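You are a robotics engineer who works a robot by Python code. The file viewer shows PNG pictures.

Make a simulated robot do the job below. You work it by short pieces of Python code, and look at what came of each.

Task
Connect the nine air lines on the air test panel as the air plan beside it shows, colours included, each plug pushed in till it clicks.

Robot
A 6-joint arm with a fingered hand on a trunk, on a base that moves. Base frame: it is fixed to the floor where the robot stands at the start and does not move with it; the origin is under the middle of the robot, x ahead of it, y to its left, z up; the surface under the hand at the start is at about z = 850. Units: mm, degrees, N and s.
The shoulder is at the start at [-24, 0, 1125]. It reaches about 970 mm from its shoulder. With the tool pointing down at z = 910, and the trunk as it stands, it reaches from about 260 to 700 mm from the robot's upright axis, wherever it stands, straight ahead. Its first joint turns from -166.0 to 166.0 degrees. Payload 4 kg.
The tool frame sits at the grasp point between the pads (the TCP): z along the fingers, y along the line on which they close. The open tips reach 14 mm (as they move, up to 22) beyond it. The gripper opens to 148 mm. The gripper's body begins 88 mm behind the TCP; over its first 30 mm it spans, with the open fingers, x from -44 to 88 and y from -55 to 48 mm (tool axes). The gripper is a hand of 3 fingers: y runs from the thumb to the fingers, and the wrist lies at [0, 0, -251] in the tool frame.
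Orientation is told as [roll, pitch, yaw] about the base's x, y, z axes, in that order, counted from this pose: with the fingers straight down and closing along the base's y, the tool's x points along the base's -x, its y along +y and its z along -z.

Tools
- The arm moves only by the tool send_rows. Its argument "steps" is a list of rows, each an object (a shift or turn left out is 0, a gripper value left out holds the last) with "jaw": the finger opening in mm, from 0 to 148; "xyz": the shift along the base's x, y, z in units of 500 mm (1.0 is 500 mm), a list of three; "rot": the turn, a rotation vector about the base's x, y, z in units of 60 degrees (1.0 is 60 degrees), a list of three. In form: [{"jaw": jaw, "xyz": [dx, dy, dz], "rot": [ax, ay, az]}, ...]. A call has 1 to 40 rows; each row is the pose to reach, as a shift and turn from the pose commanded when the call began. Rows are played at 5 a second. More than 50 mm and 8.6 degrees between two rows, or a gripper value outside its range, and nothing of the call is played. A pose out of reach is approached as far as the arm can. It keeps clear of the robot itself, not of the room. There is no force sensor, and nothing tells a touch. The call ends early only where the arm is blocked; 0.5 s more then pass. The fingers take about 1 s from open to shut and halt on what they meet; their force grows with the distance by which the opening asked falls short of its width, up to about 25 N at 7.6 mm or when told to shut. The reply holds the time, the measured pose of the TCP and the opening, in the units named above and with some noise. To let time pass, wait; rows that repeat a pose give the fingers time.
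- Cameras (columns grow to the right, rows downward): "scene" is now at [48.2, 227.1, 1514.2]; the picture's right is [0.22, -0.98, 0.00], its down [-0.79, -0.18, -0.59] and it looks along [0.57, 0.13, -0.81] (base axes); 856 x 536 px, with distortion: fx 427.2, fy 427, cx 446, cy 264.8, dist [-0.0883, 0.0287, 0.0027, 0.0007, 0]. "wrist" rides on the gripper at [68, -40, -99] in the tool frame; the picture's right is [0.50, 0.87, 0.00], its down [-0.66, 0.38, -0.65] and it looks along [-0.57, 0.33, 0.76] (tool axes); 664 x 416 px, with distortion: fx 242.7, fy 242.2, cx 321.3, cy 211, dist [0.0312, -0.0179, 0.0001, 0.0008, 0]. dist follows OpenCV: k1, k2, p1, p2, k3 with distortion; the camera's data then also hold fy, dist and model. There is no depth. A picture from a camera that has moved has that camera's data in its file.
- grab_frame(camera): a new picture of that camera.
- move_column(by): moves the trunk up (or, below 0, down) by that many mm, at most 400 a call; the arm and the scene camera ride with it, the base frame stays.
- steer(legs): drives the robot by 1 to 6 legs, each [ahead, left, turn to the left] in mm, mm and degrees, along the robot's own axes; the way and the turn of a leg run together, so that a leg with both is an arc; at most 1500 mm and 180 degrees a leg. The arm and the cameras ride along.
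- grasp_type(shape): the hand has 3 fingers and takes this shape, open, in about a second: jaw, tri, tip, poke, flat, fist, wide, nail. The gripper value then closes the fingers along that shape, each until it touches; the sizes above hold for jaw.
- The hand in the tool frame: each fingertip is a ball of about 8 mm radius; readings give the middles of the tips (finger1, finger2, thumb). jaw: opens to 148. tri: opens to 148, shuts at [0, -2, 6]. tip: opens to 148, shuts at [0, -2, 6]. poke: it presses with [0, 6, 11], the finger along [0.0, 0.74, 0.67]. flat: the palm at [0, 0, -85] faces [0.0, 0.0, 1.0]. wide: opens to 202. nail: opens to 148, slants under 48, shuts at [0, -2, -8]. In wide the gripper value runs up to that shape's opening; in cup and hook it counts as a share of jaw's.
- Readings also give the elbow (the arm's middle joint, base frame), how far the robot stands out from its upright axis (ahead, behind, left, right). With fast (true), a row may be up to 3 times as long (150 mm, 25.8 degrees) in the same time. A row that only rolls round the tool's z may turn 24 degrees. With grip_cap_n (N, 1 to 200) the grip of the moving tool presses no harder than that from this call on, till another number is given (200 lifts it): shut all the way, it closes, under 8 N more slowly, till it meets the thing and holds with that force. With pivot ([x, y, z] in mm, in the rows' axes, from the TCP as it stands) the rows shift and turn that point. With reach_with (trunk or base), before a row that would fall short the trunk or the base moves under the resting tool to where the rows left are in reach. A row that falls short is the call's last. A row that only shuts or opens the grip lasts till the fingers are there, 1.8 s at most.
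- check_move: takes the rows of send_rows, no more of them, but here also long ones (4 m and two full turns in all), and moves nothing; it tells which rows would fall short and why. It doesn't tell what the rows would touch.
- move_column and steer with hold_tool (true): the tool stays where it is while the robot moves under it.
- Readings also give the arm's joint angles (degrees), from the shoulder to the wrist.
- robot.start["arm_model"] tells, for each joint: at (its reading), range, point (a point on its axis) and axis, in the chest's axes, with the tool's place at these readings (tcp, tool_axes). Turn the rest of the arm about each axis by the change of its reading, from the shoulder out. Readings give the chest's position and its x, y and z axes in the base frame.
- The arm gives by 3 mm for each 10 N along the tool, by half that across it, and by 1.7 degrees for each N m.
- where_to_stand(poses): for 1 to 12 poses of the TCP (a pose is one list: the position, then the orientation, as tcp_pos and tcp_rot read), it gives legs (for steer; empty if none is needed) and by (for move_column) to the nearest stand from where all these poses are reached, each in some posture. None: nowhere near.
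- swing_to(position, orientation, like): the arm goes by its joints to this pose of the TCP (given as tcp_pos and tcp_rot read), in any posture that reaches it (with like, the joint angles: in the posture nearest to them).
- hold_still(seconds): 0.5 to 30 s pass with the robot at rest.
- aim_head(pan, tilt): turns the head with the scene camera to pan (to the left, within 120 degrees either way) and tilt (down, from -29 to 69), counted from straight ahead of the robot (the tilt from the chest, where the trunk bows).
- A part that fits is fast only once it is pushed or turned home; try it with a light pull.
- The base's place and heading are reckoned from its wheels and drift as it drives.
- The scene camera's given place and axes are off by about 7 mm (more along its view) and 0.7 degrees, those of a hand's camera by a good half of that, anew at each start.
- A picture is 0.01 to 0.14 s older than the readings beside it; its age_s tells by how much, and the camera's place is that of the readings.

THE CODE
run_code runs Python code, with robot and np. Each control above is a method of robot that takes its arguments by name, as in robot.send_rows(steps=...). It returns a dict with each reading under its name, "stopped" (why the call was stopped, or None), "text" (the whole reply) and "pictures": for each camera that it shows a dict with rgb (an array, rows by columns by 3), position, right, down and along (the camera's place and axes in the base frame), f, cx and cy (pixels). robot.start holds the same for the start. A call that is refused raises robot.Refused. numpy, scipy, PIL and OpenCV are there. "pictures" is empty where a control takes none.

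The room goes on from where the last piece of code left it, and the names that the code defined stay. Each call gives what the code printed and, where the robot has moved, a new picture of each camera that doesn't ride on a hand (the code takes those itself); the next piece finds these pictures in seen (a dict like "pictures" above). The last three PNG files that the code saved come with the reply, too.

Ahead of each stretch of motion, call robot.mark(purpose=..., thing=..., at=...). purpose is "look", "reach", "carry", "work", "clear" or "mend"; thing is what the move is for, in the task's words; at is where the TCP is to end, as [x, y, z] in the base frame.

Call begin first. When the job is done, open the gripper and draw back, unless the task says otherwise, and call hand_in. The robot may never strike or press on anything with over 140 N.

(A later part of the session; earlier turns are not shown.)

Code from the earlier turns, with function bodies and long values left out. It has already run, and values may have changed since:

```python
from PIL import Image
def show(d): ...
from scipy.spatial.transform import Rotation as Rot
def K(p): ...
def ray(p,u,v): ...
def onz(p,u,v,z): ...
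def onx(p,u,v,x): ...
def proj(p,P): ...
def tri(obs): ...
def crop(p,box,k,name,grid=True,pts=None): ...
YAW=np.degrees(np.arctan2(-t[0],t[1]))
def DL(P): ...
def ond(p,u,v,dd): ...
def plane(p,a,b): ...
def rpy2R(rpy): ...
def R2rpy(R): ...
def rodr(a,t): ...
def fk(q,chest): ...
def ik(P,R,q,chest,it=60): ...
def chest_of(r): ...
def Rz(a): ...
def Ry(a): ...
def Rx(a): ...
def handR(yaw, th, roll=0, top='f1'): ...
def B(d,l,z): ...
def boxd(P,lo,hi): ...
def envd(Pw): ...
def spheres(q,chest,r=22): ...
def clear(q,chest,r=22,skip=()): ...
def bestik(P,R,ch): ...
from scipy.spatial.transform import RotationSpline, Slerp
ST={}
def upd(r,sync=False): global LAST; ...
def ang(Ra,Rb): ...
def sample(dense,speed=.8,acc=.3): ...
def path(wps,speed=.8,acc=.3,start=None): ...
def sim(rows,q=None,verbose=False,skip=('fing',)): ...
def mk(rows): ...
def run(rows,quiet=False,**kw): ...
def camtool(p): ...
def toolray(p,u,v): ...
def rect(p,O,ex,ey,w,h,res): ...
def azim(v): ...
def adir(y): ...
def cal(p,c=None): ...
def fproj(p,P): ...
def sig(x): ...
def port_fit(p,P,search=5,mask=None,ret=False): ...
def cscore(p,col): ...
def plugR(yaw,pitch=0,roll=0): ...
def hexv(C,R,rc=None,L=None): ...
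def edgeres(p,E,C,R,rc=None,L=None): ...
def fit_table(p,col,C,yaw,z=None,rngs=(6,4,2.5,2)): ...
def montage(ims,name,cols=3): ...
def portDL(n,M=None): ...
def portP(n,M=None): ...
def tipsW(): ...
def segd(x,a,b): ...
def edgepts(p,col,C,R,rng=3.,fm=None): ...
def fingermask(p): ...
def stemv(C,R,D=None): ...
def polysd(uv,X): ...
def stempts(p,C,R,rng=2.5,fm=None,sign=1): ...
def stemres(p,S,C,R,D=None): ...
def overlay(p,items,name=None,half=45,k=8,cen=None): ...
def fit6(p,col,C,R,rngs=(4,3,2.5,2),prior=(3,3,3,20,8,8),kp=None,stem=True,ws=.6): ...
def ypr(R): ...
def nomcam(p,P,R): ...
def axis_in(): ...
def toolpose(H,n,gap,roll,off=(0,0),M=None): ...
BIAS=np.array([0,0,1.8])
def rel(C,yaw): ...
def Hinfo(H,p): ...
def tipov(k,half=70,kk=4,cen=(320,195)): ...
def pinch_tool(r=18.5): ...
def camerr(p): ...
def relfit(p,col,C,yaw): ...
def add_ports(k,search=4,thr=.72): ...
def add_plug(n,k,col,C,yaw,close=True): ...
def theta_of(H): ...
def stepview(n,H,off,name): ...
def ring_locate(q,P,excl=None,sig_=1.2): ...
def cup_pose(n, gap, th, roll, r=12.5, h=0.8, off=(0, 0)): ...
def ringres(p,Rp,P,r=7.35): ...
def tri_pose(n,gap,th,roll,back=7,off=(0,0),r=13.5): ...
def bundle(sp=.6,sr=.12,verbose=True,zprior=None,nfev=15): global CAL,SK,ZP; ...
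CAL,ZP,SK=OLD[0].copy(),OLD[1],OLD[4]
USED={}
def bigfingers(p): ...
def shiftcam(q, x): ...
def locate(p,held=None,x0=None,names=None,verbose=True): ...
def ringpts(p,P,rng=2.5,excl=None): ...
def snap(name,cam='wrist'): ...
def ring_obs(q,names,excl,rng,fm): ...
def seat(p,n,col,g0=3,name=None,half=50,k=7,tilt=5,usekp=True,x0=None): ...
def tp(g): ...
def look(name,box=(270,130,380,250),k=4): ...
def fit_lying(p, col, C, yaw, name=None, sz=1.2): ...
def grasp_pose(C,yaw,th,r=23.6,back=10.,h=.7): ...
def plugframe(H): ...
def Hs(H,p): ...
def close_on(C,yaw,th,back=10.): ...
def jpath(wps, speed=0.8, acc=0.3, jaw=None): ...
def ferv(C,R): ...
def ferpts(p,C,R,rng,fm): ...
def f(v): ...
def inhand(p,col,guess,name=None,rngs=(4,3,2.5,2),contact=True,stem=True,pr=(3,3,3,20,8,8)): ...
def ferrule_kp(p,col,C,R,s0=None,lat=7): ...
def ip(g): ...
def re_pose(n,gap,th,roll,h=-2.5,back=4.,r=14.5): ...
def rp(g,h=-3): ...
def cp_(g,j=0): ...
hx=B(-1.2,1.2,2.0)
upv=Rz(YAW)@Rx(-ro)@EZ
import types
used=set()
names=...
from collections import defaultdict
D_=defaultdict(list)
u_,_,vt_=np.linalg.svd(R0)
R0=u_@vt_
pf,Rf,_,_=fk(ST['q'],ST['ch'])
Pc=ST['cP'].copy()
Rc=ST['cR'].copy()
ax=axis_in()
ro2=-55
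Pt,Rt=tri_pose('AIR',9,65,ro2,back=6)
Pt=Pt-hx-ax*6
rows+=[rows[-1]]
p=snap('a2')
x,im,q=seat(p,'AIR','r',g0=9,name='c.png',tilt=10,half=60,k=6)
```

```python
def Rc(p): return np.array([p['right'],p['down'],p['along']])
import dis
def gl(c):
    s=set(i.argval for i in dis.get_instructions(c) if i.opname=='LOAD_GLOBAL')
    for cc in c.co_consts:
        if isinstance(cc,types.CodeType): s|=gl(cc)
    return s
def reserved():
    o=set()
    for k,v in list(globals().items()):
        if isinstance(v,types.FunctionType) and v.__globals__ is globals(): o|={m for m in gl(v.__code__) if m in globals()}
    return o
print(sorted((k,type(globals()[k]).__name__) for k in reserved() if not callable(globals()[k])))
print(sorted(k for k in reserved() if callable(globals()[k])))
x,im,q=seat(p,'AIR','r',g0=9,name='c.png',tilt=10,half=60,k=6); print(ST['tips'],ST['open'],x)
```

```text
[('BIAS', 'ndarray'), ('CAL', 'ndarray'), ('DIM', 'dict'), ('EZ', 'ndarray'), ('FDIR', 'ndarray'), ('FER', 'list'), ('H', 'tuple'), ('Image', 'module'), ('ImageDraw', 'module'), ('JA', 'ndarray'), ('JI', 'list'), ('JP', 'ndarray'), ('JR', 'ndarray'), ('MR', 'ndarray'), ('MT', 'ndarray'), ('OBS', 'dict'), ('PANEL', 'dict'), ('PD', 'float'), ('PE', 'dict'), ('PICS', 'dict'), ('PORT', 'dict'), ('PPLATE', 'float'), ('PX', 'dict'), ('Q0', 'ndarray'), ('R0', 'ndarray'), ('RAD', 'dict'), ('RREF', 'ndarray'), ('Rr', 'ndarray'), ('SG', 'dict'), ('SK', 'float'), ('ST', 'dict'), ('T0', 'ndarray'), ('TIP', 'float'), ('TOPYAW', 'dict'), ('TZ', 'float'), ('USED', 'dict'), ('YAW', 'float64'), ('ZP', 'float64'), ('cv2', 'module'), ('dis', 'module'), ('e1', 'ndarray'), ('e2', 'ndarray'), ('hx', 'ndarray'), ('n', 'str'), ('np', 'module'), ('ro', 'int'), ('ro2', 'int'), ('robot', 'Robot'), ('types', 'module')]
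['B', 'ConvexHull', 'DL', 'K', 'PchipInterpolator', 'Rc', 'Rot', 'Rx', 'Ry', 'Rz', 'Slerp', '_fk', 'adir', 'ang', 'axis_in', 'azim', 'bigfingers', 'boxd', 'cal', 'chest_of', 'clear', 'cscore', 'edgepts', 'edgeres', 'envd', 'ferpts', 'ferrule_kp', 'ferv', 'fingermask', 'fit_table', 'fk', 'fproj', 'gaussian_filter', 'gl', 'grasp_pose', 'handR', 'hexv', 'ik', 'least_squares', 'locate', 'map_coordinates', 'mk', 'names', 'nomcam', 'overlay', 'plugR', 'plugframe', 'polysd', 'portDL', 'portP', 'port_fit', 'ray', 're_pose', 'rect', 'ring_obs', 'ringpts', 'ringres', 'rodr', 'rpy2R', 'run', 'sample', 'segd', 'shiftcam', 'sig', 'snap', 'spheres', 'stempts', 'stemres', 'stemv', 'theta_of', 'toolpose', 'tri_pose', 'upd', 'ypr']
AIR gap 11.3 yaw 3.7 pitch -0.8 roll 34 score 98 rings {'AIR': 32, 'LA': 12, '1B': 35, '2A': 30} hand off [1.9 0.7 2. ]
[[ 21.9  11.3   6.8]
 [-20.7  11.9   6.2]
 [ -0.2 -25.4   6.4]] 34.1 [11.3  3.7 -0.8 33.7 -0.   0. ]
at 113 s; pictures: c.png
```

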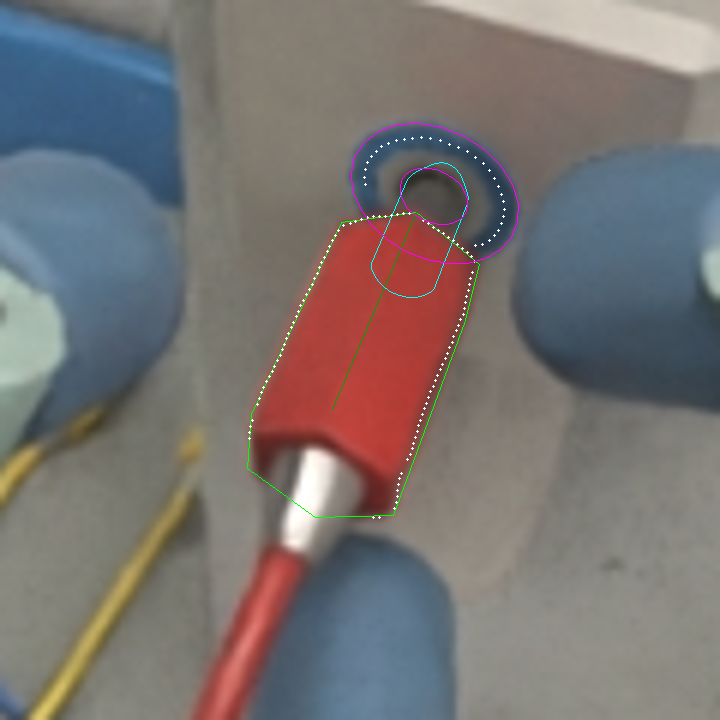

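```python
hx=B(*q['x'][:3])
def tp3(n,g,roll,th=65,back=6):
    P_,R_=tri_pose(n,g,th,roll,back=back); return P_-hx,R_
g0=x[0]
Pa,Ra=tp3('AIR',g0,ro2); print(DL(Pa-ST['cP']))
robot.mark(purpose='reach',thing='red line plug at AIR',at=[float(v) for v in Pa])
r=run([(Pa,Ra,34),(Pa,Ra,0),(Pa,Ra,0)],grip_cap_n=200); print(ST['tips'])
Pe=tp3('AIR',-5,ro2)[0]
robot.mark(purpose='work',thing='red line plug into AIR',at=[float(v) for v in Pe])
r=run([(tp3('AIR',g,ro2)[0],Ra,0) for g in (8,5,2,-1,-3,-5,-5)]); print(ST['tips'])
p=snap('a3'); x,im,q=seat(p,'AIR','r',g0=2,name='c.png',tilt=10,half=60,k=6); print(ST['tips'],ST['open'],x)
```

```text
[ 0.6  0.5 -0. ]
t 114.7 tcp [ 720.9  130.7 1068.5] err [-1.9 -0.7  1.9] rot err 0.23 open 11.6 q [-20.   22.3 128.1 159.7  54.1 -57. ]
[[  8.9   5.1   5.7]
 [-15.7   9.5   6.4]
 [  0.2 -13.7   6. ]]
t 116.5 tcp [ 733.4  130.6 1071.6] err [-5.7 -0.7  5. ] rot err 0.46 open 12.8 q [-19.9  23.1 125.9 159.5  52.8 -56.5]
[[  5.9   4.    4.5]
 [-14.2   8.2   4.7]
 [  0.3  -9.8   4.6]]
AIR gap 1.8 yaw 2.9 pitch -1.6 roll -18 score 19 rings {'AIR': 10, 'LA': 48, '1B': 30, '2A': 30} hand off [-2.3 -1.2  3.7]
[[  5.9   4.    4.5]
 [-14.2   8.2   4.7]
 [  0.3  -9.8   4.6]] 12.8 [  1.8   2.9  -1.6 -17.8  -0.3  -0.1]
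at 117 s; pictures: scene, c.png
```

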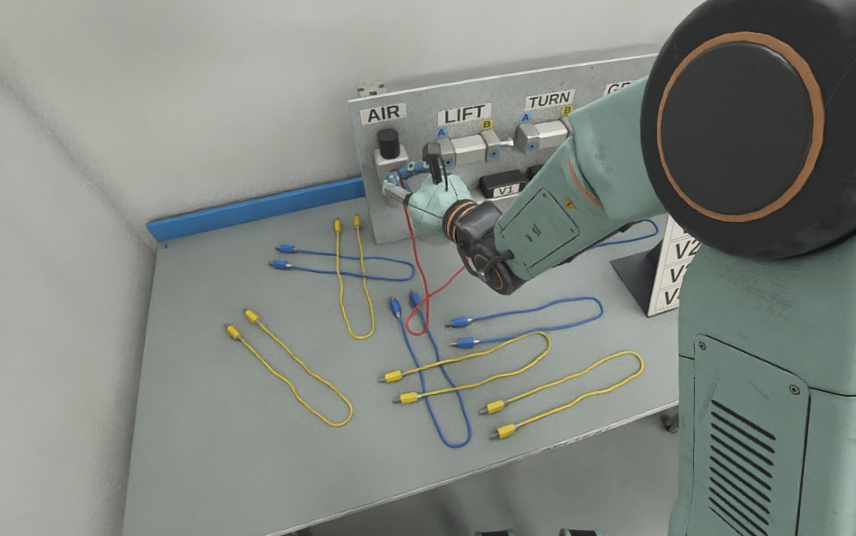

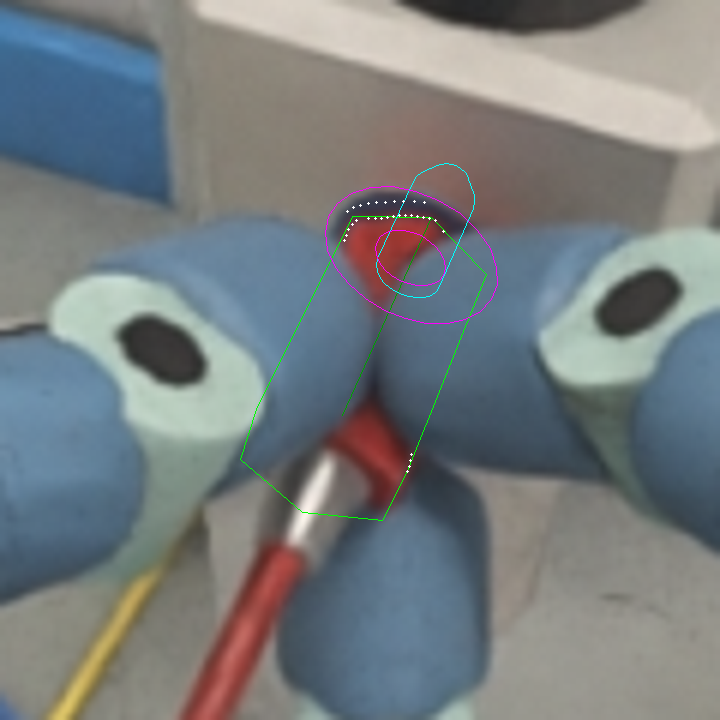

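```python
Pe=tp3('AIR',2.5,ro2)[0]
robot.mark(purpose='work',thing='light pull on red line plug at AIR',at=[float(v) for v in Pe])
r=run([(tp3('AIR',g,ro2)[0],Ra,0) for g in (-1,2.5,2.5)]); print(ST['tips'])
p=snap('a4'); x,im,q=seat(p,'AIR','r',g0=2,name='c.png',tilt=10,half=60,k=6); print(ST['tips'],ST['open'],x)
```

```text
t 117.3 tcp [ 731.8  130.5 1071. ] err [ 0.2 -0.8  4.4] rot err 0.64 open 12.8 q [-20.1  22.9 126.4 160.   53.4 -56.8]
[[  5.8   5.2   5.3]
 [-13.9   8.8   5.3]
 [  0.3  -9.8   4.6]]
AIR gap 2.7 yaw 3.8 pitch -4.2 roll 42 score 22 rings {'AIR': 14, 'LA': 48, '1B': 33, '2A': 29} hand off [ 3.9 -0.5  3.7]
[[  5.8   5.2   5.3]
 [-13.9   8.8   5.3]
 [  0.3  -9.8   4.6]] 12.8 [ 2.7  3.8 -4.2 42.  -0.1 -0.1]
at 117 s; pictures: scene, c.png
```

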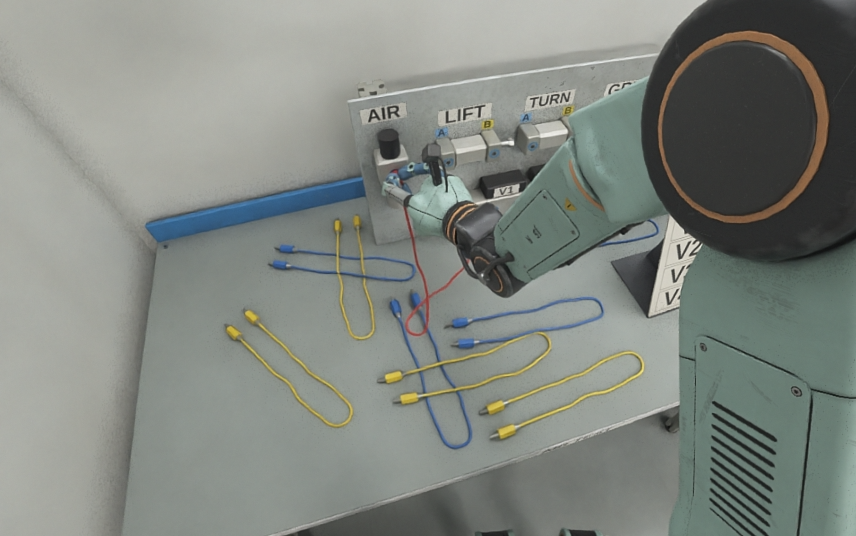

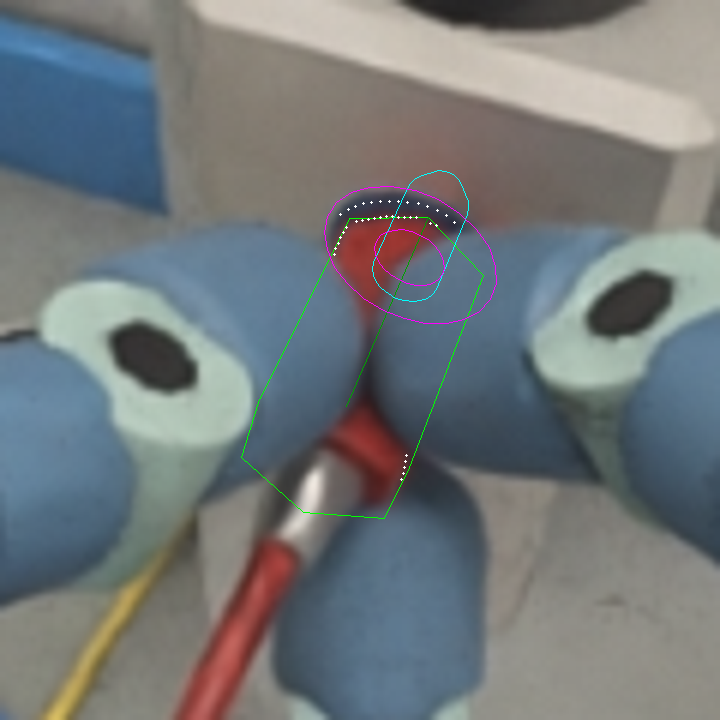

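```python
USED['AIR']=1.
def vert_pose(C,yaw,h=1.3,tilt=0.,yc=4.):
    # upright cage grasp: finger1/finger2 on the plug's right corners, thumb on its left
    R=Rz(yaw)@Rx(-tilt)@handR(-30,0)
    return np.array(C)-adir(yaw+90)*yc+[0,0,h]-R@[0,0,6.]-BIAS,R
def plan1():
    C=B(662,-136,ZP); yaw=YAW+90
    Pg,Rg=vert_pose(C,yaw)
    Pr,Rr_=tp3('AIR',0.5,ro2); ax=axis_in()
    rows=[(Pr,Rr_,34)]
    rows+=path([(Pr-ax*28+[0,0,10],Rr_,34),(B(650,40,1045),handR(YAW+15,35,-35),38),(B(650,-110,935),handR(YAW+52,8,-3),38),(Pg+[0,0,16],Rg,38)],speed=.95,start=rows[-1])
    rows=[(P_,R_,34 if i<8 else 38) for i,(P_,R_,j) in enumerate(rows)]
    return rows
rows=plan1(); sim(rows,verbose=True,skip=())
```

```text
0 [ 733.6  131.3 1066.6] [-19.9  23.2 126.  159.4  52.7 -56.6] 0.0 1 (16, 'reg', 'fing-18')
1 [ 720.2  131.6 1072.3] [-20.1  21.3 128.4 159.8  53.2 -56.9] 0.0 2 (29, 'reg', 'fing-18')
2 [ 701.3  131.2 1076.5] [-19.3  18.5 131.2 156.6  52.3 -56.3] 0.0 3 (47, 'reg', 'fing-18')
3 [ 688.   124.8 1074.6] [-15.6  16.1 130.9 143.5  47.6 -51.2] 0.0 13 (57, 'reg', 'fing-18')
4 [ 675.2  111.5 1070.6] [-11.2  14.5 129.3 127.1  44.3 -43.3] 0.0 16 (68, 'cyl', 'fing-18')
5 [ 664.2   93.6 1064.8] [ -6.8  14.  126.5 109.6  43.3 -34. ] 0.0 18 (72, 'cyl', 'fing-18')
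6 [ 656.    73.3 1057.9] [ -3.   14.6 122.4  92.8  44.4 -25.1] 0.0 17 (76, 'cyl', 'fing-18')
7 [ 651.    52.9 1050.4] [ -0.3  16.2 117.2  77.8  47.  -17.4] 0.0 15 (74, 'cyl', 'fing-42')
8 [ 650.    34.7 1042.6] [  1.1  18.3 111.6  65.8  49.6 -12.3] 0.0 12 (67, 'cyl', 'fing-42')
9 [ 650.    16.  1033.3] [  1.8  20.  107.5  56.9  50.8 -11.3] 0.0 9 (64, 'cyl', 'fing-42')
10 [ 650.    -4.7 1021.7] [  2.4  22.  103.5  48.8  52.  -11.2] 0.0 8 (62, 'cyl', 'fing-42')
11 [ 650.   -26.4 1008.3] [  2.8  24.2  99.9  41.2  52.8 -12. ] 0.0 8 (61, 'cyl', 'fing-42')
12 [650.  -48.2 993.2] [  2.9  26.4  96.7  34.2  53.2 -13.2] 0.0 7 (60, 'cyl', 'fing-42')
13 [650.  -69.1 976.9] [  2.8  28.5  94.2  27.4  52.8 -14.7] 0.0 7 (61, 'cyl', 'fing-42')
14 [650.  -88.2 959.8] [  2.4  30.5  92.3  20.8  51.8 -16.2] 0.0 7 (64, 'manif', 'fing-42')
15 [ 650.  -104.5  942.1] [  1.6  32.3  91.2  14.2  49.9 -17.3] 0.0 7 (62, 'cyl', 'hand-112')
16 [ 653.2 -120.9  917.1] [  0.8  35.4  89.7   7.4  47.8 -17.5] 0.0 7 (57, 'cyl', 'hand-112')
17 [ 661.6 -131.4  893.6] [ -0.1  38.9  87.2   2.4  46.5 -16.8] 0.0 5 (46, 'manif', 'hand-112')
18 [ 666.  -136.   881.4] [ -0.6  40.7  85.8  -0.2  45.9 -16.3] 0.0 3 (38, 'table', 'fing-18')
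rows 19 end q [ -0.6  40.7  85.8  -0.2  45.9 -16.3] max dq 18 max err 0.0 clear (16, 'reg', 'fing-18', 0)
at 117 s; pictures: none, as the robot has not moved
```

```python
rows=[(P_,R_,38) for P_,R_,j in rows]
robot.mark(purpose='clear',thing='red line plug at AIR',at=[float(v) for v in rows[2][0]])
robot.mark(purpose='reach',thing='blue line plug behind the air plan',at=[float(v) for v in rows[-1][0]])
r=run(rows+[rows[-1]])
p=snap('b4a'); Image.fromarray(p['rgb']).resize((1328,832),Image.BICUBIC).save('w.png')
o=fit_lying(p,'b',B(662,-136,ZP),YAW+90,'c.png'); o2=fit_lying(p,'b',B(700,-135,ZP),YAW+90,'d.png')
```

```text
t 121.6 tcp [ 664.6 -135.8  883.7] err [-1.4  0.2  2.3] rot err 0.22 open 39.6 q [ -0.6  40.5  85.9   0.   46.2 -16.2]
plug [ 664.5 -134.1  860.3] yaw 89.6 edges 96 44 True rms 0.29
plug [ 704.7 -134.4  861.2] yaw 88.5 edges 65 0 True rms 0.25
at 122 s; pictures: scene, w.png, c.png, d.png
```

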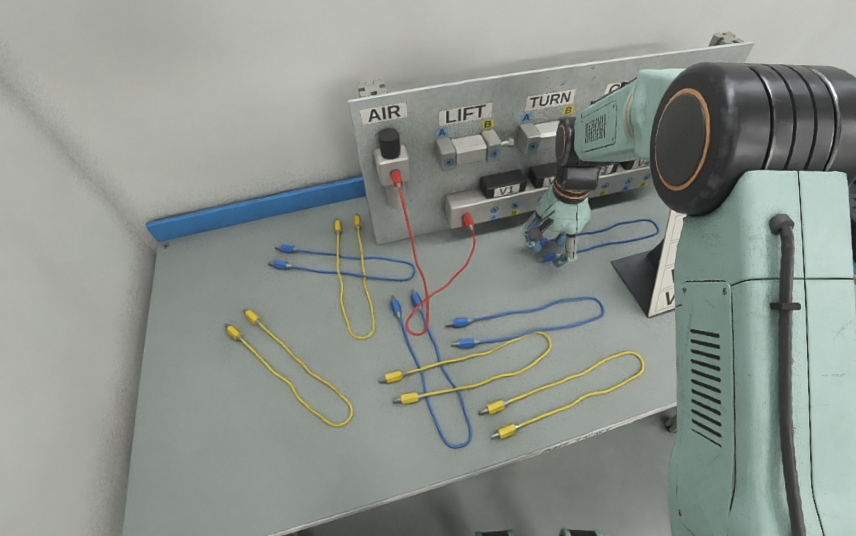

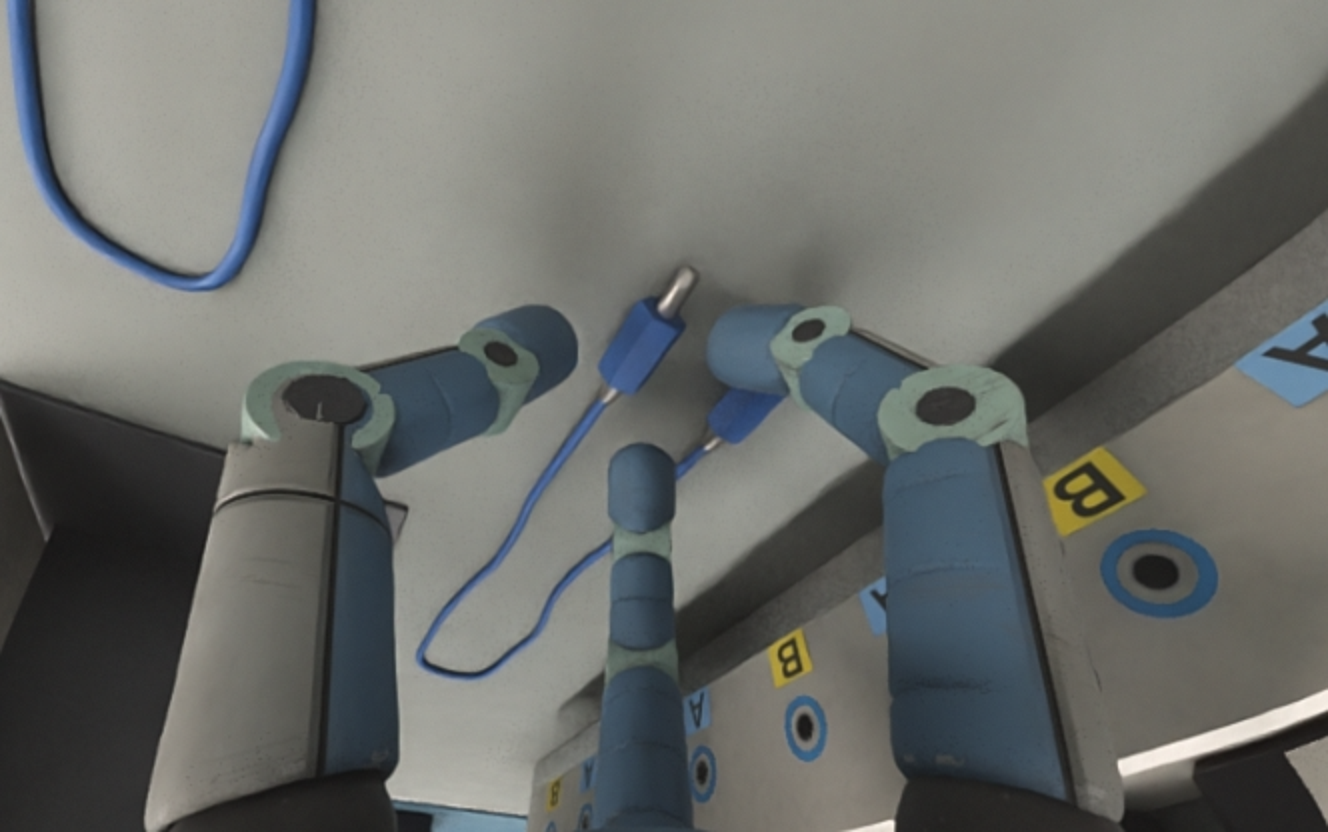

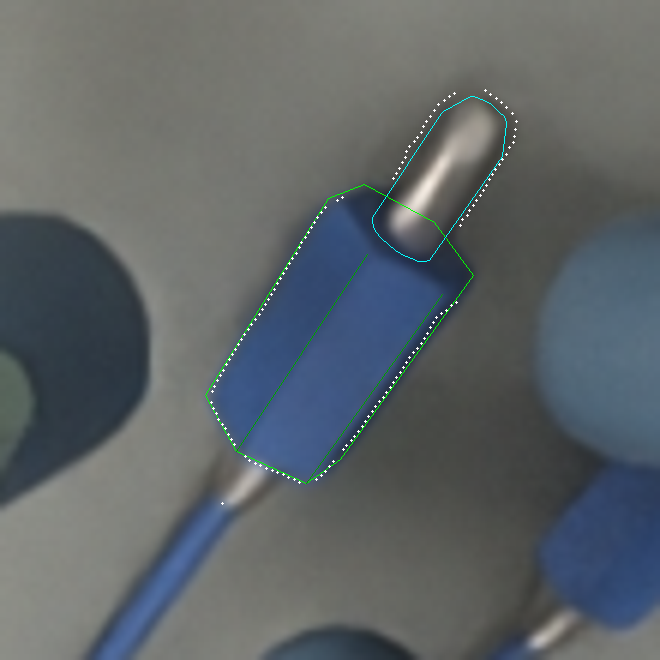

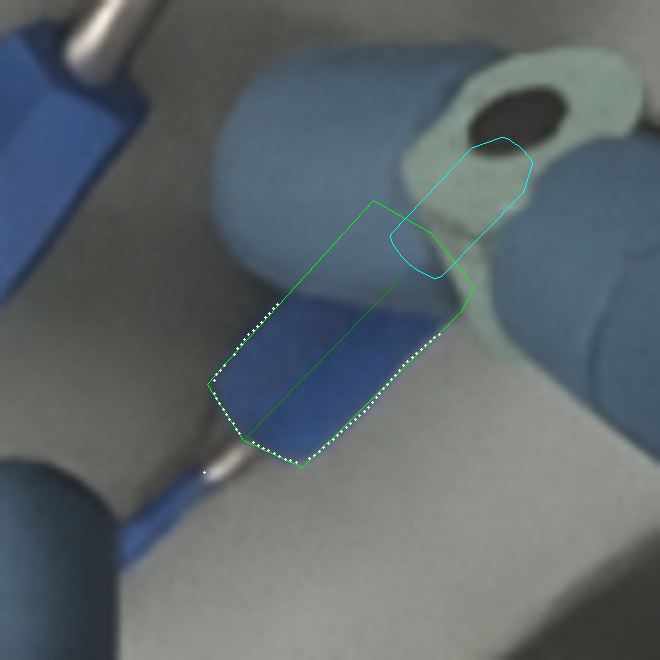

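```python
C4n,y4n=o[0],o[1]; C4f,y4f=o2[0],o2[1]
def relocate(C,yaw,S,yawS,tilt=0.,via=None,dry=False,thing='blue line plug behind the air plan'):
    Pg,Rg=vert_pose(C,yaw,tilt=tilt); Ps,Rs=vert_pose(np.r_[S[:2],C[2]],yawS,tilt=tilt)
    j=ST['jaw']
    r1=[(Pg+[0,0,7],Rg,j),(Pg+[0,0,1],Rg,j),(Pg,Rg,j),(Pg,Rg,16),(Pg,Rg,16)]
    w=[(Pg+[0,0,4],Rg,16)]+([] if via is None else [(vert_pose(np.r_[via[0][:2],C[2]+7],via[1],tilt=tilt)+(16,))])+[(Ps+[0,0,5],Rs,16),(Ps+[0,0,.5],Rs,16)]
    r2=path(w,speed=.9,acc=.4,start=r1[-1])
    sim(r1+r2)
    if dry: return r1,r2
    robot.mark(purpose='reach',thing=thing,at=[float(v) for v in Pg]); run(r1,grip_cap_n=8); print(ST['tips'].ravel())
    robot.mark(purpose='carry',thing=thing,at=[float(v) for v in Ps]); run(r2); print(ST['tips'].ravel())
S1=B(640,-70,ZP); yS=YAW+35
r1,r2=relocate(C4n,y4n,S1,yS,dry=True)
Pg,Rg=grasp_pose(S1,yS,38)
rr=path([(r2[-1][0]+[0,0,14],r2[-1][1],32),(Pg+[0,0,13],Rg,32)],start=r2[-1]); qe=sim(r1+r2+rr)[0]; print(clear(qe,ST['ch'])[:4])
relocate(C4n,y4n,S1,yS)
look('t',(250,100,400,250),5).save('c.png')
```

```text
rows 14 end q [-6.3 37.9 95.1 -1.3 39.4 45.4] max dq 9 max err 0.0 clear (34, 'cyl', 'hand-251', 2)
rows 24 end q [  8.2  33.  116.4  87.7  33.3 -80.6] max dq 22 max err 0.0 clear (34, 'cyl', 'hand-251', 2)
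[(29, 'table', 'fing-18'), (47, 'sign', 'hand-251'), (100, 'manif', 'fing-42'), (134, 'strut', 'hand-251')]
rows 14 end q [-6.3 37.9 95.1 -1.3 39.4 45.4] max dq 9 max err 0.0 clear (34, 'cyl', 'hand-251', 2)
t 123.9 tcp [ 667.2 -133.   868.7] err [-1.3  1.1  2.9] rot err 0.25 open 19.2 q [ -0.8  42.3  85.5   0.   44.8 -15.9]
[ 11.1   7.    4.2 -10.9   8.3   4.1  -0.3 -16.    5.1]
t 126.2 tcp [642.  -72.3 869. ] err [-0.3  1.   2.7] rot err 0.34 open 16.6 q [-6.3 37.5 95.7 -1.1 39.  45.1]
[ 11.    7.4   5.4 -11.9   9.4   4.8   0.  -14.7   4.9]
at 126 s; pictures: scene, c.png
```

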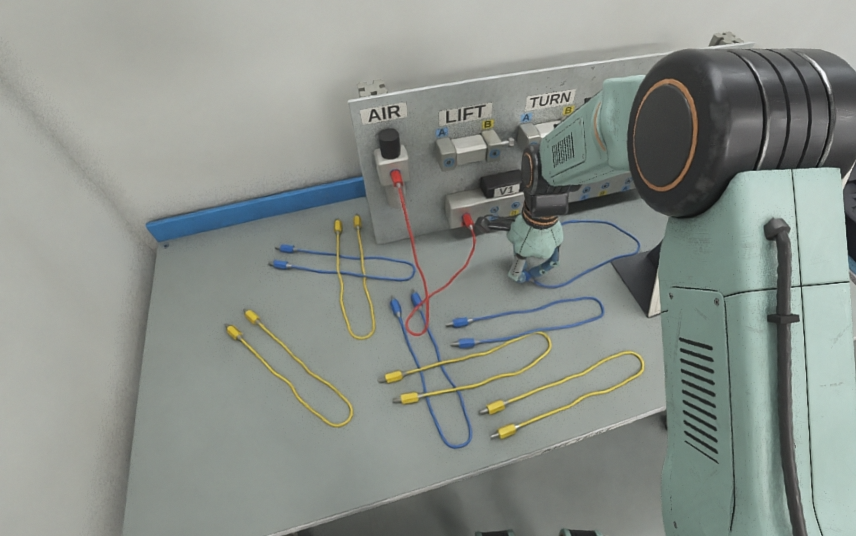

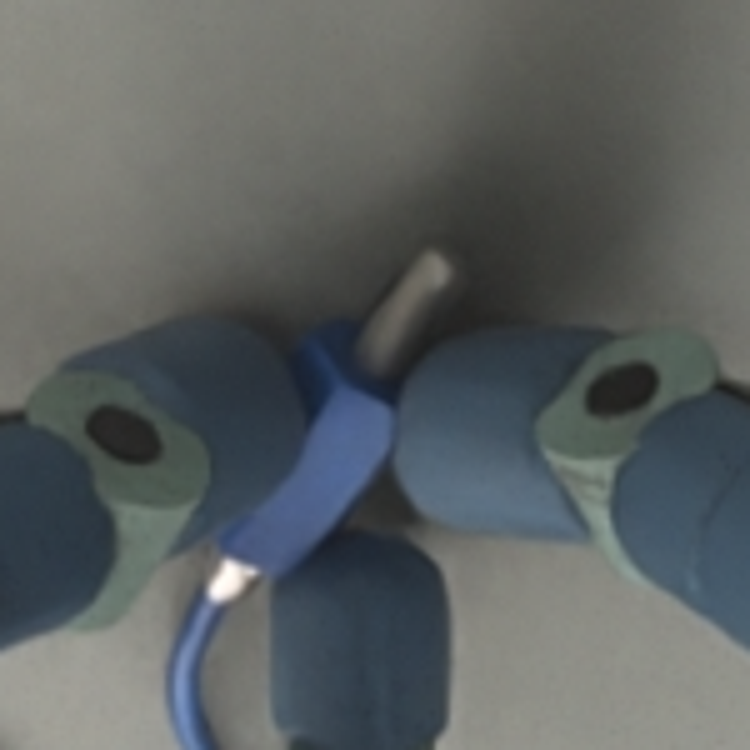

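```python
def to_tilted(S,yS,th=38,jaw=32,thing='blue line plug'):
    Pg,Rg=grasp_pose(S,yS,th); P_,R_=ST['cP'].copy(),ST['cR'].copy()
    rows=[(P_,R_,jaw)]
    rows+=[(a_,b_,jaw) for a_,b_,_ in path([(P_+[0,0,13],R_,jaw),(Pg+[0,0,15],Slerp([0,1],Rot.from_matrix([R_,Rg]))(.6).as_matrix(),jaw),(Pg+[0,0,13],Rg,jaw)],speed=.95,acc=.4,start=rows[-1])]
    sim(rows); robot.mark(purpose='reach',thing=thing,at=[float(v) for v in Pg]); run(rows+[rows[-1]])
to_tilted(S1,yS)
p=snap('b4b'); Image.fromarray(p['rgb']).resize((1328,832),Image.BICUBIC).save('w.png')
o=fit_lying(p,'b',S1,yS,'c.png')
```

```text
rows 9 end q [  8.2  33.  116.4  87.7  33.3 -80.6] max dq 28 max err 0.0 clear (47, 'sign', 'hand-251', 8)
t 128.9 tcp [635.2 -70.7 885.8] err [-1.2  1.8  2. ] rot err 0.31 open 32.3 q [  8.2  32.7 116.6  87.1  33.3 -80. ]
plug [634.7 -67.7 862.7] yaw 78.2 edges 70 32 True rms 0.17
at 129 s; pictures: scene, w.png, c.png
```

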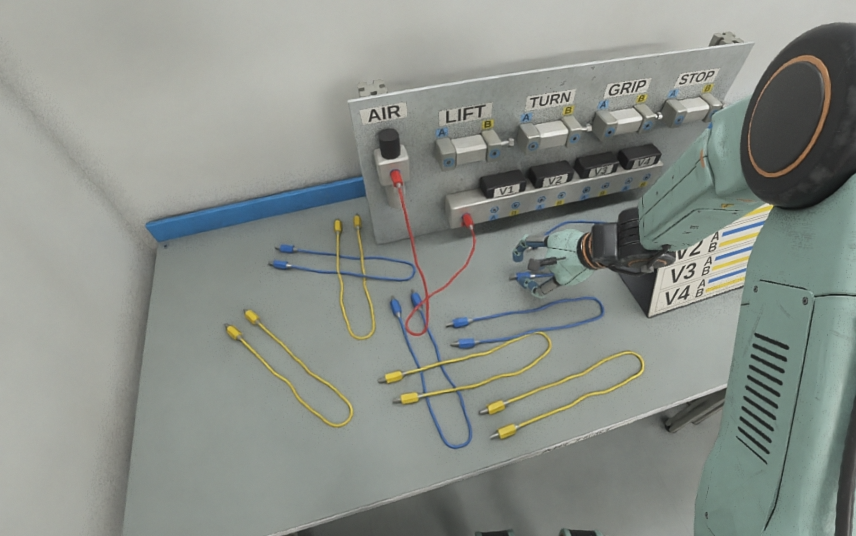

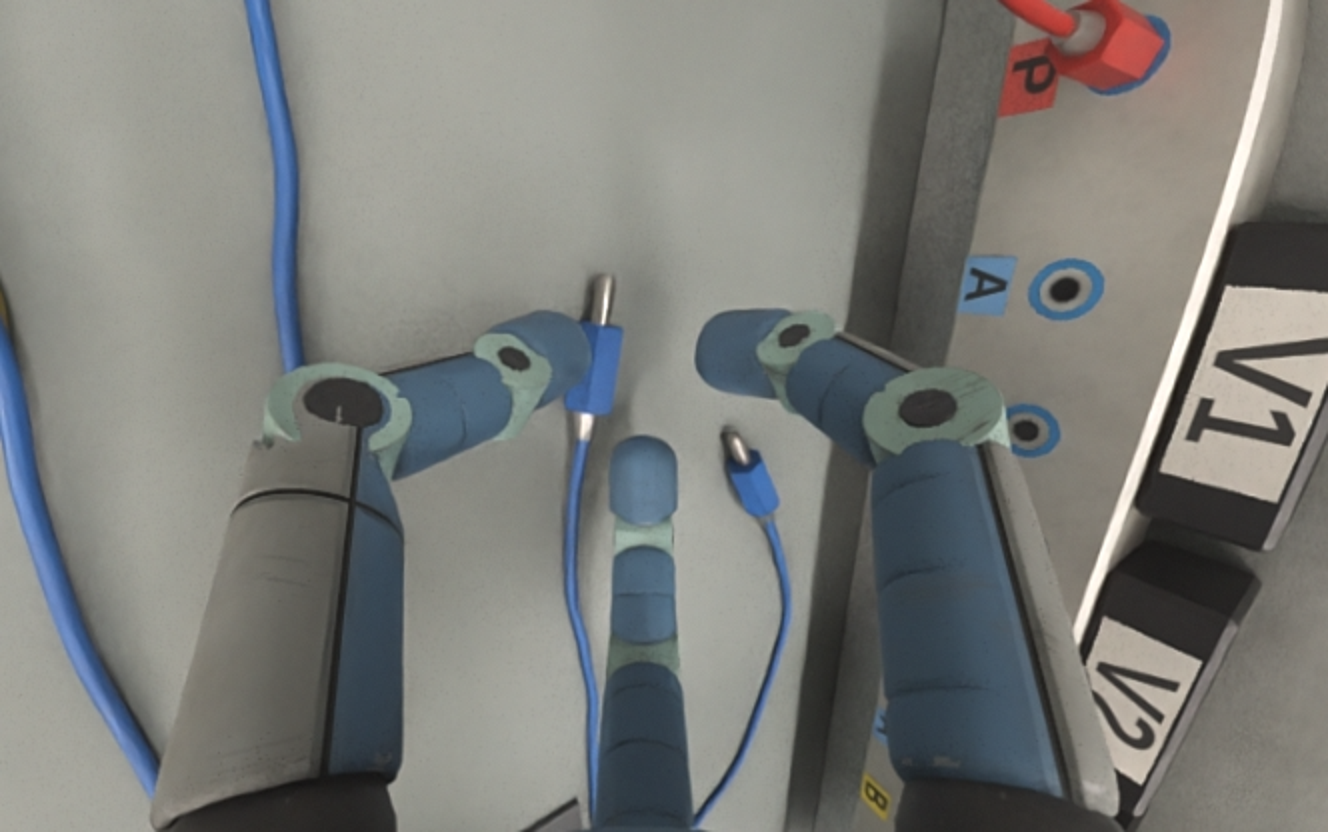

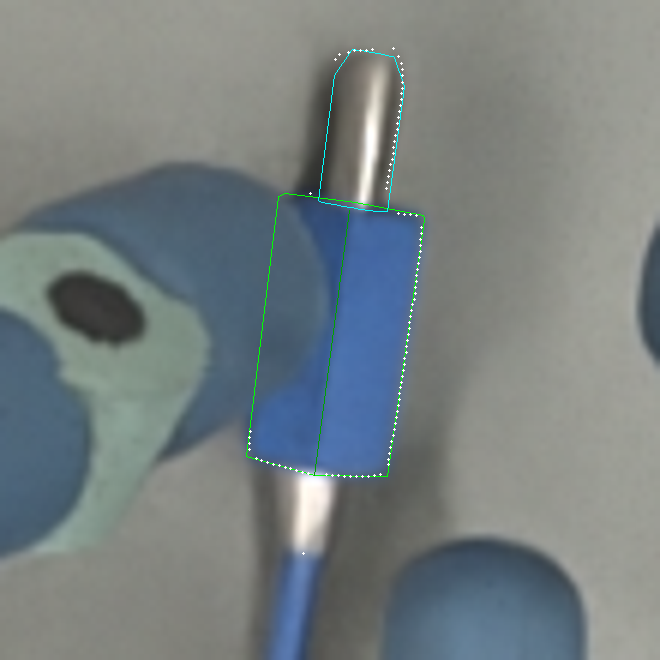

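```python
C,yw=o[0].copy(),o[1]; C[2]=ZP+.5
S1=B(628,3,ZP); yS=yw
Pg,Rg=vert_pose(C,yw)
rows=[(a_,b_,38) for a_,b_,_ in path([(Pg+[0,0,16],Rg,38)],speed=.95,acc=.4)]
Pq,Rq=grasp_pose(S1,yS,38); print(clear(ik(Pq,Rq,[10,33,110,80,50,-80],ST['ch'])[0],ST['ch'])[:3])
sim(rows); robot.mark(purpose='mend',thing='blue line plug behind the air plan',at=[float(v) for v in Pg]); run(rows+[rows[-1]])
p=snap('b4c'); o=fit_lying(p,'b',C,yw,'c.png')
```

```text
[(16, 'table', 'fing-18'), (37, 'sign', 'hand-251'), (88, 'manif', 'fing-42')]
rows 7 end q [-6.8 35.7 96.2 -1.4 40.5  2.7] max dq 20 max err 0.0 clear (48, 'sign', 'hand-251', 0)
t 130.8 tcp [637.4 -67.2 883.6] err [-1.2  1.3  1.7] rot err 0.44 open 38.5 q [-6.6 35.3 96.9 -0.9 40.   2.3]
plug [637.5 -68.2 858.9] yaw 78.1 edges 95 34 True rms 0.22
at 131 s; pictures: scene, c.png
```

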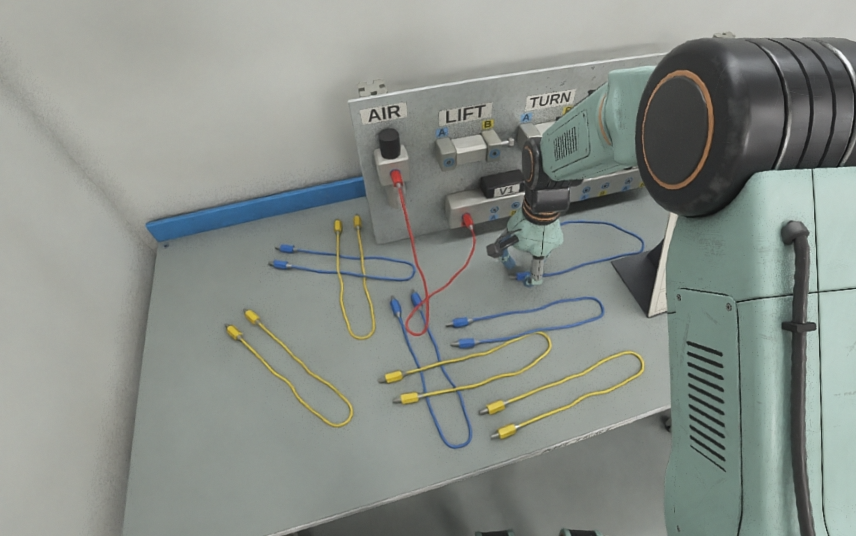

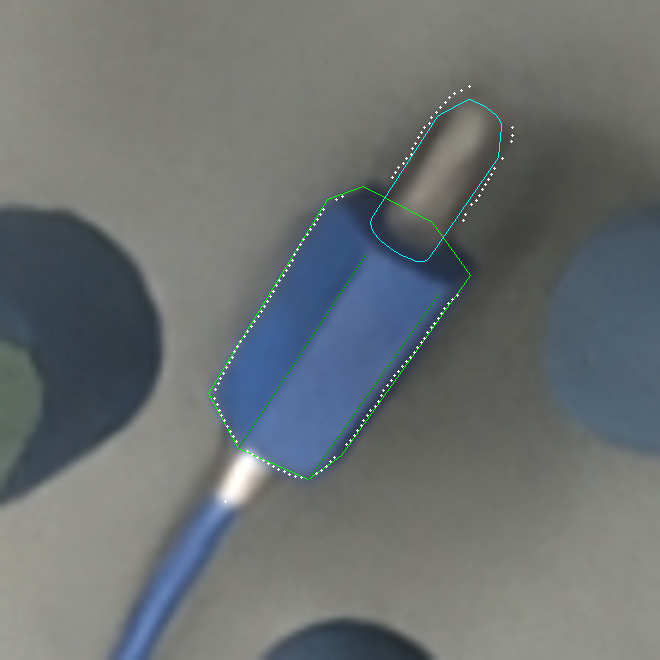

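```python
C,yw=o[0].copy(),o[1]; C[2]=ZP
S1=B(634,3,ZP); yS=YAW+82
relocate(C,yw,S1,yS)
to_tilted(S1,yS)
p=snap('b4d'); Image.fromarray(p['rgb']).resize((1328,832),Image.BICUBIC).save('w.png')
o=fit_lying(p,'b',S1,yS,'c.png')
```

```text
rows 9 end q [-14.4  36.7  98.2  -3.1  37.7   7.8] max dq 3 max err 0.0 clear (60, 'cyl', 'hand-251', 2)
t 133.3 tcp [640.7 -67.5 867.5] err [-0.7  1.5  2.1] rot err 0.5 open 19.6 q [-6.6 37.4 96.2 -0.9 38.5  2.2]
[ 11.3   8.5   4.7 -13.9   9.2   4.    0.4 -15.4   5.3]
t 134.5 tcp [636.8   2.4 868.9] err [-1.2 -0.   3. ] rot err 0.35 open 18.3 q [-14.2  36.4  98.6  -2.7  37.6   7.6]
[ 11.3   8.5   4.7 -11.8   8.2   3.4   0.4 -15.4   5.3]
rows 9 end q [  2.8  41.   96.7  47.9  55.  -77.2] max dq 17 max err 0.0 clear (37, 'sign', 'hand-251', 8)
t 137.6 tcp [632.9   0.9 886.3] err [-0.5  2.2  2.5] rot err 0.23 open 32.2 q [  2.9  40.8  97.   48.   55.1 -77.3]
plug [633.1  -0.8 861.9] yaw 86.7 edges 69 26 True rms 0.17
at 138 s; pictures: scene, w.png, c.png
```

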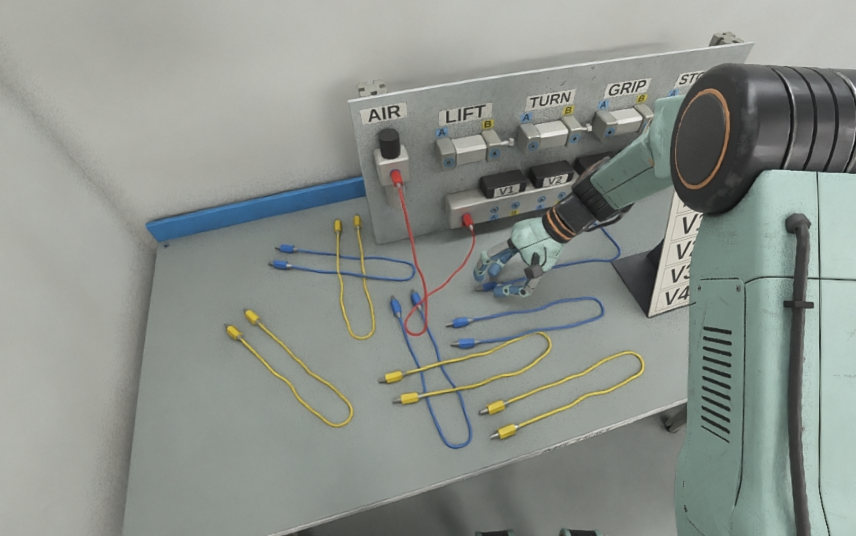

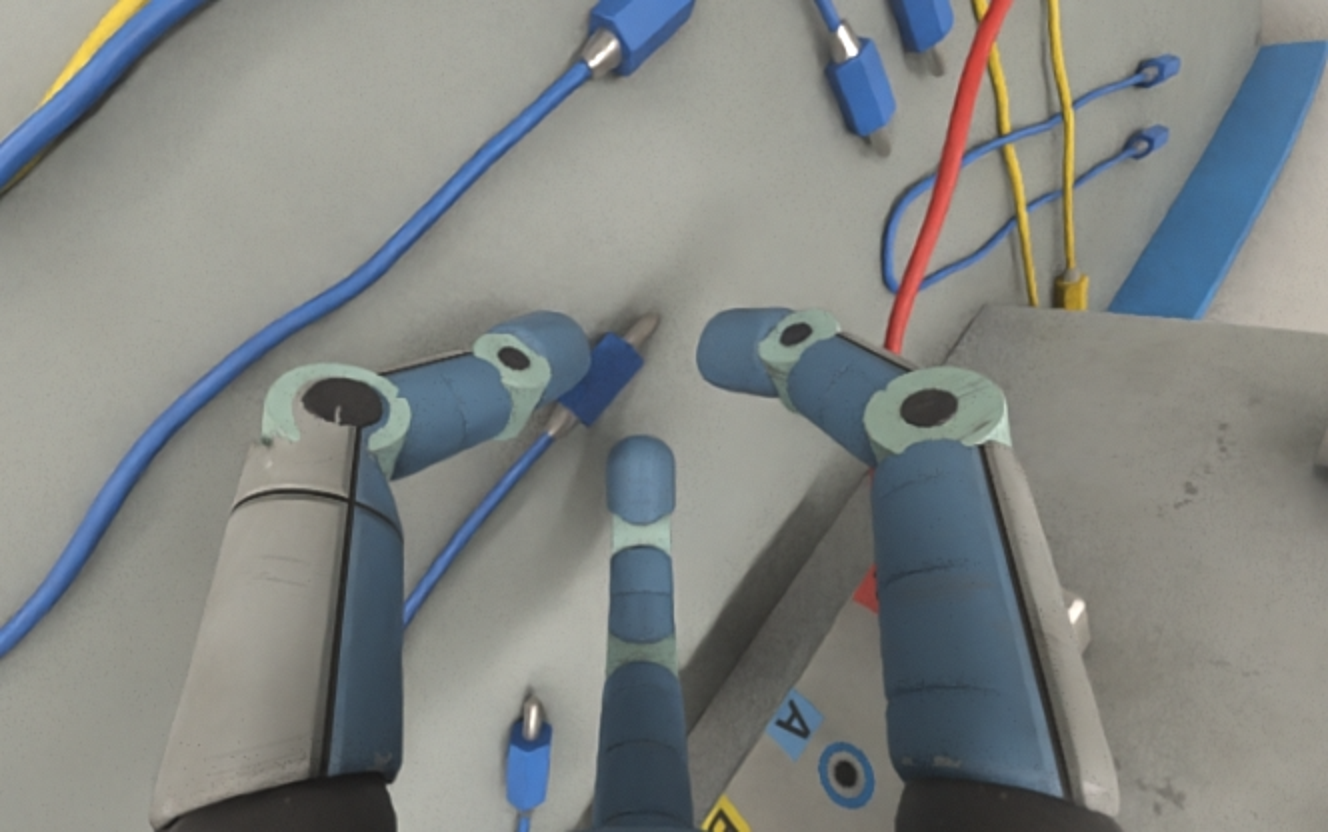

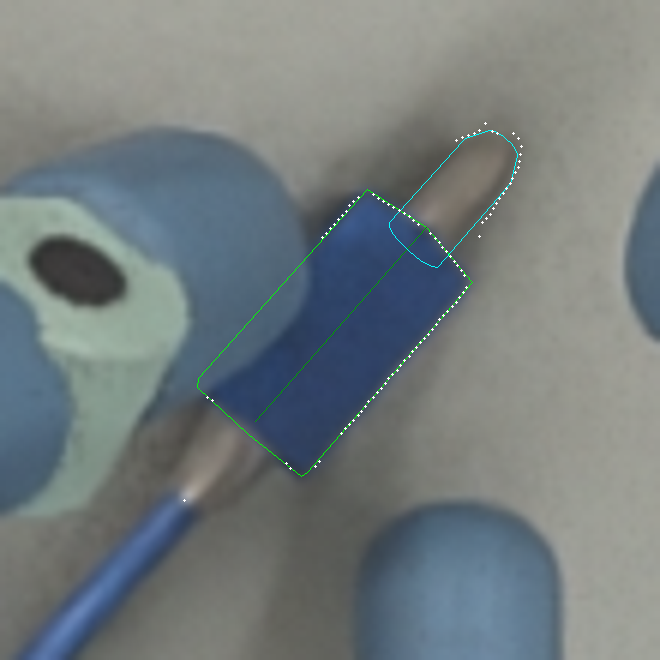

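```python
def pick(C,yaw,col,th=38,back=10.,lift=None,thing=None):
    Pg,Rg=grasp_pose(C,yaw,th,back=back); thing=thing or {'b':'blue','y':'yellow'}[col]+' line plug'
    robot.mark(purpose='reach',thing=thing,at=[float(v) for v in Pg])
    Pg,Rg,Hh=close_on(C,yaw,th,back); t0=ST['tips'].copy(); print('closed',t0.ravel())
    lift=np.array([0,0,30.]) if lift is None else lift
    robot.mark(purpose='carry',thing=thing,at=[float(v) for v in Pg+lift])
    run([(Pg+[0,0,1],Rg,12),(Pg+[0,0,8],Rg,12)],quiet=True,grip_cap_n=8)
    run([(Pg+[0,0,8]+(lift-[0,0,8])*s,Rg,4) for s in (.45,.85,1,1)],grip_cap_n=14); print('lifted',ST['tips'].ravel())
    return Hh
o=fit_lying(p,'b',o[0],o[1],None,sz=.5)
H0=pick(o[0],o[1],'b')
p=snap('b4e'); H,sd,im=inhand(p,'b',H0,'c.png'); print(H[0],sd,Hs(H,p))
```

```text
plug [633.5  -0.6 861.2] yaw 86.7 edges 70 27 True rms 0.18
t 140.7 tcp [631.   -4.8 869.7] err [-2.2  0.2  1.2] rot err 0.11 open 14.2 q [  2.9  43.9  93.4  45.   57.4 -79.2]
closed [  6.2   3.9   2.5 -11.8   7.2   5.   -0.2 -14.1   5.3]
t 142.5 tcp [633.   -4.  904.3] err [-0.3  1.   2.2] rot err 0.11 open 11.0 q [  3.   40.1  94.   43.6  59.7 -76.6]
lifted [  4.3   2.    2.1  -9.8   5.3   6.3  -0.9 -11.7   4.8]
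[-2.2 -1.6 14.7] [0.4 0.5 0.8 2.5 1.  0.7] ('theta 35.8 tips', array([-1.4, -0.3, 14.6, -7.9, -9.6,  4.7, -8.6,  9.5,  6. ]), 'open', 11.0)
at 143 s; pictures: scene, c.png
```

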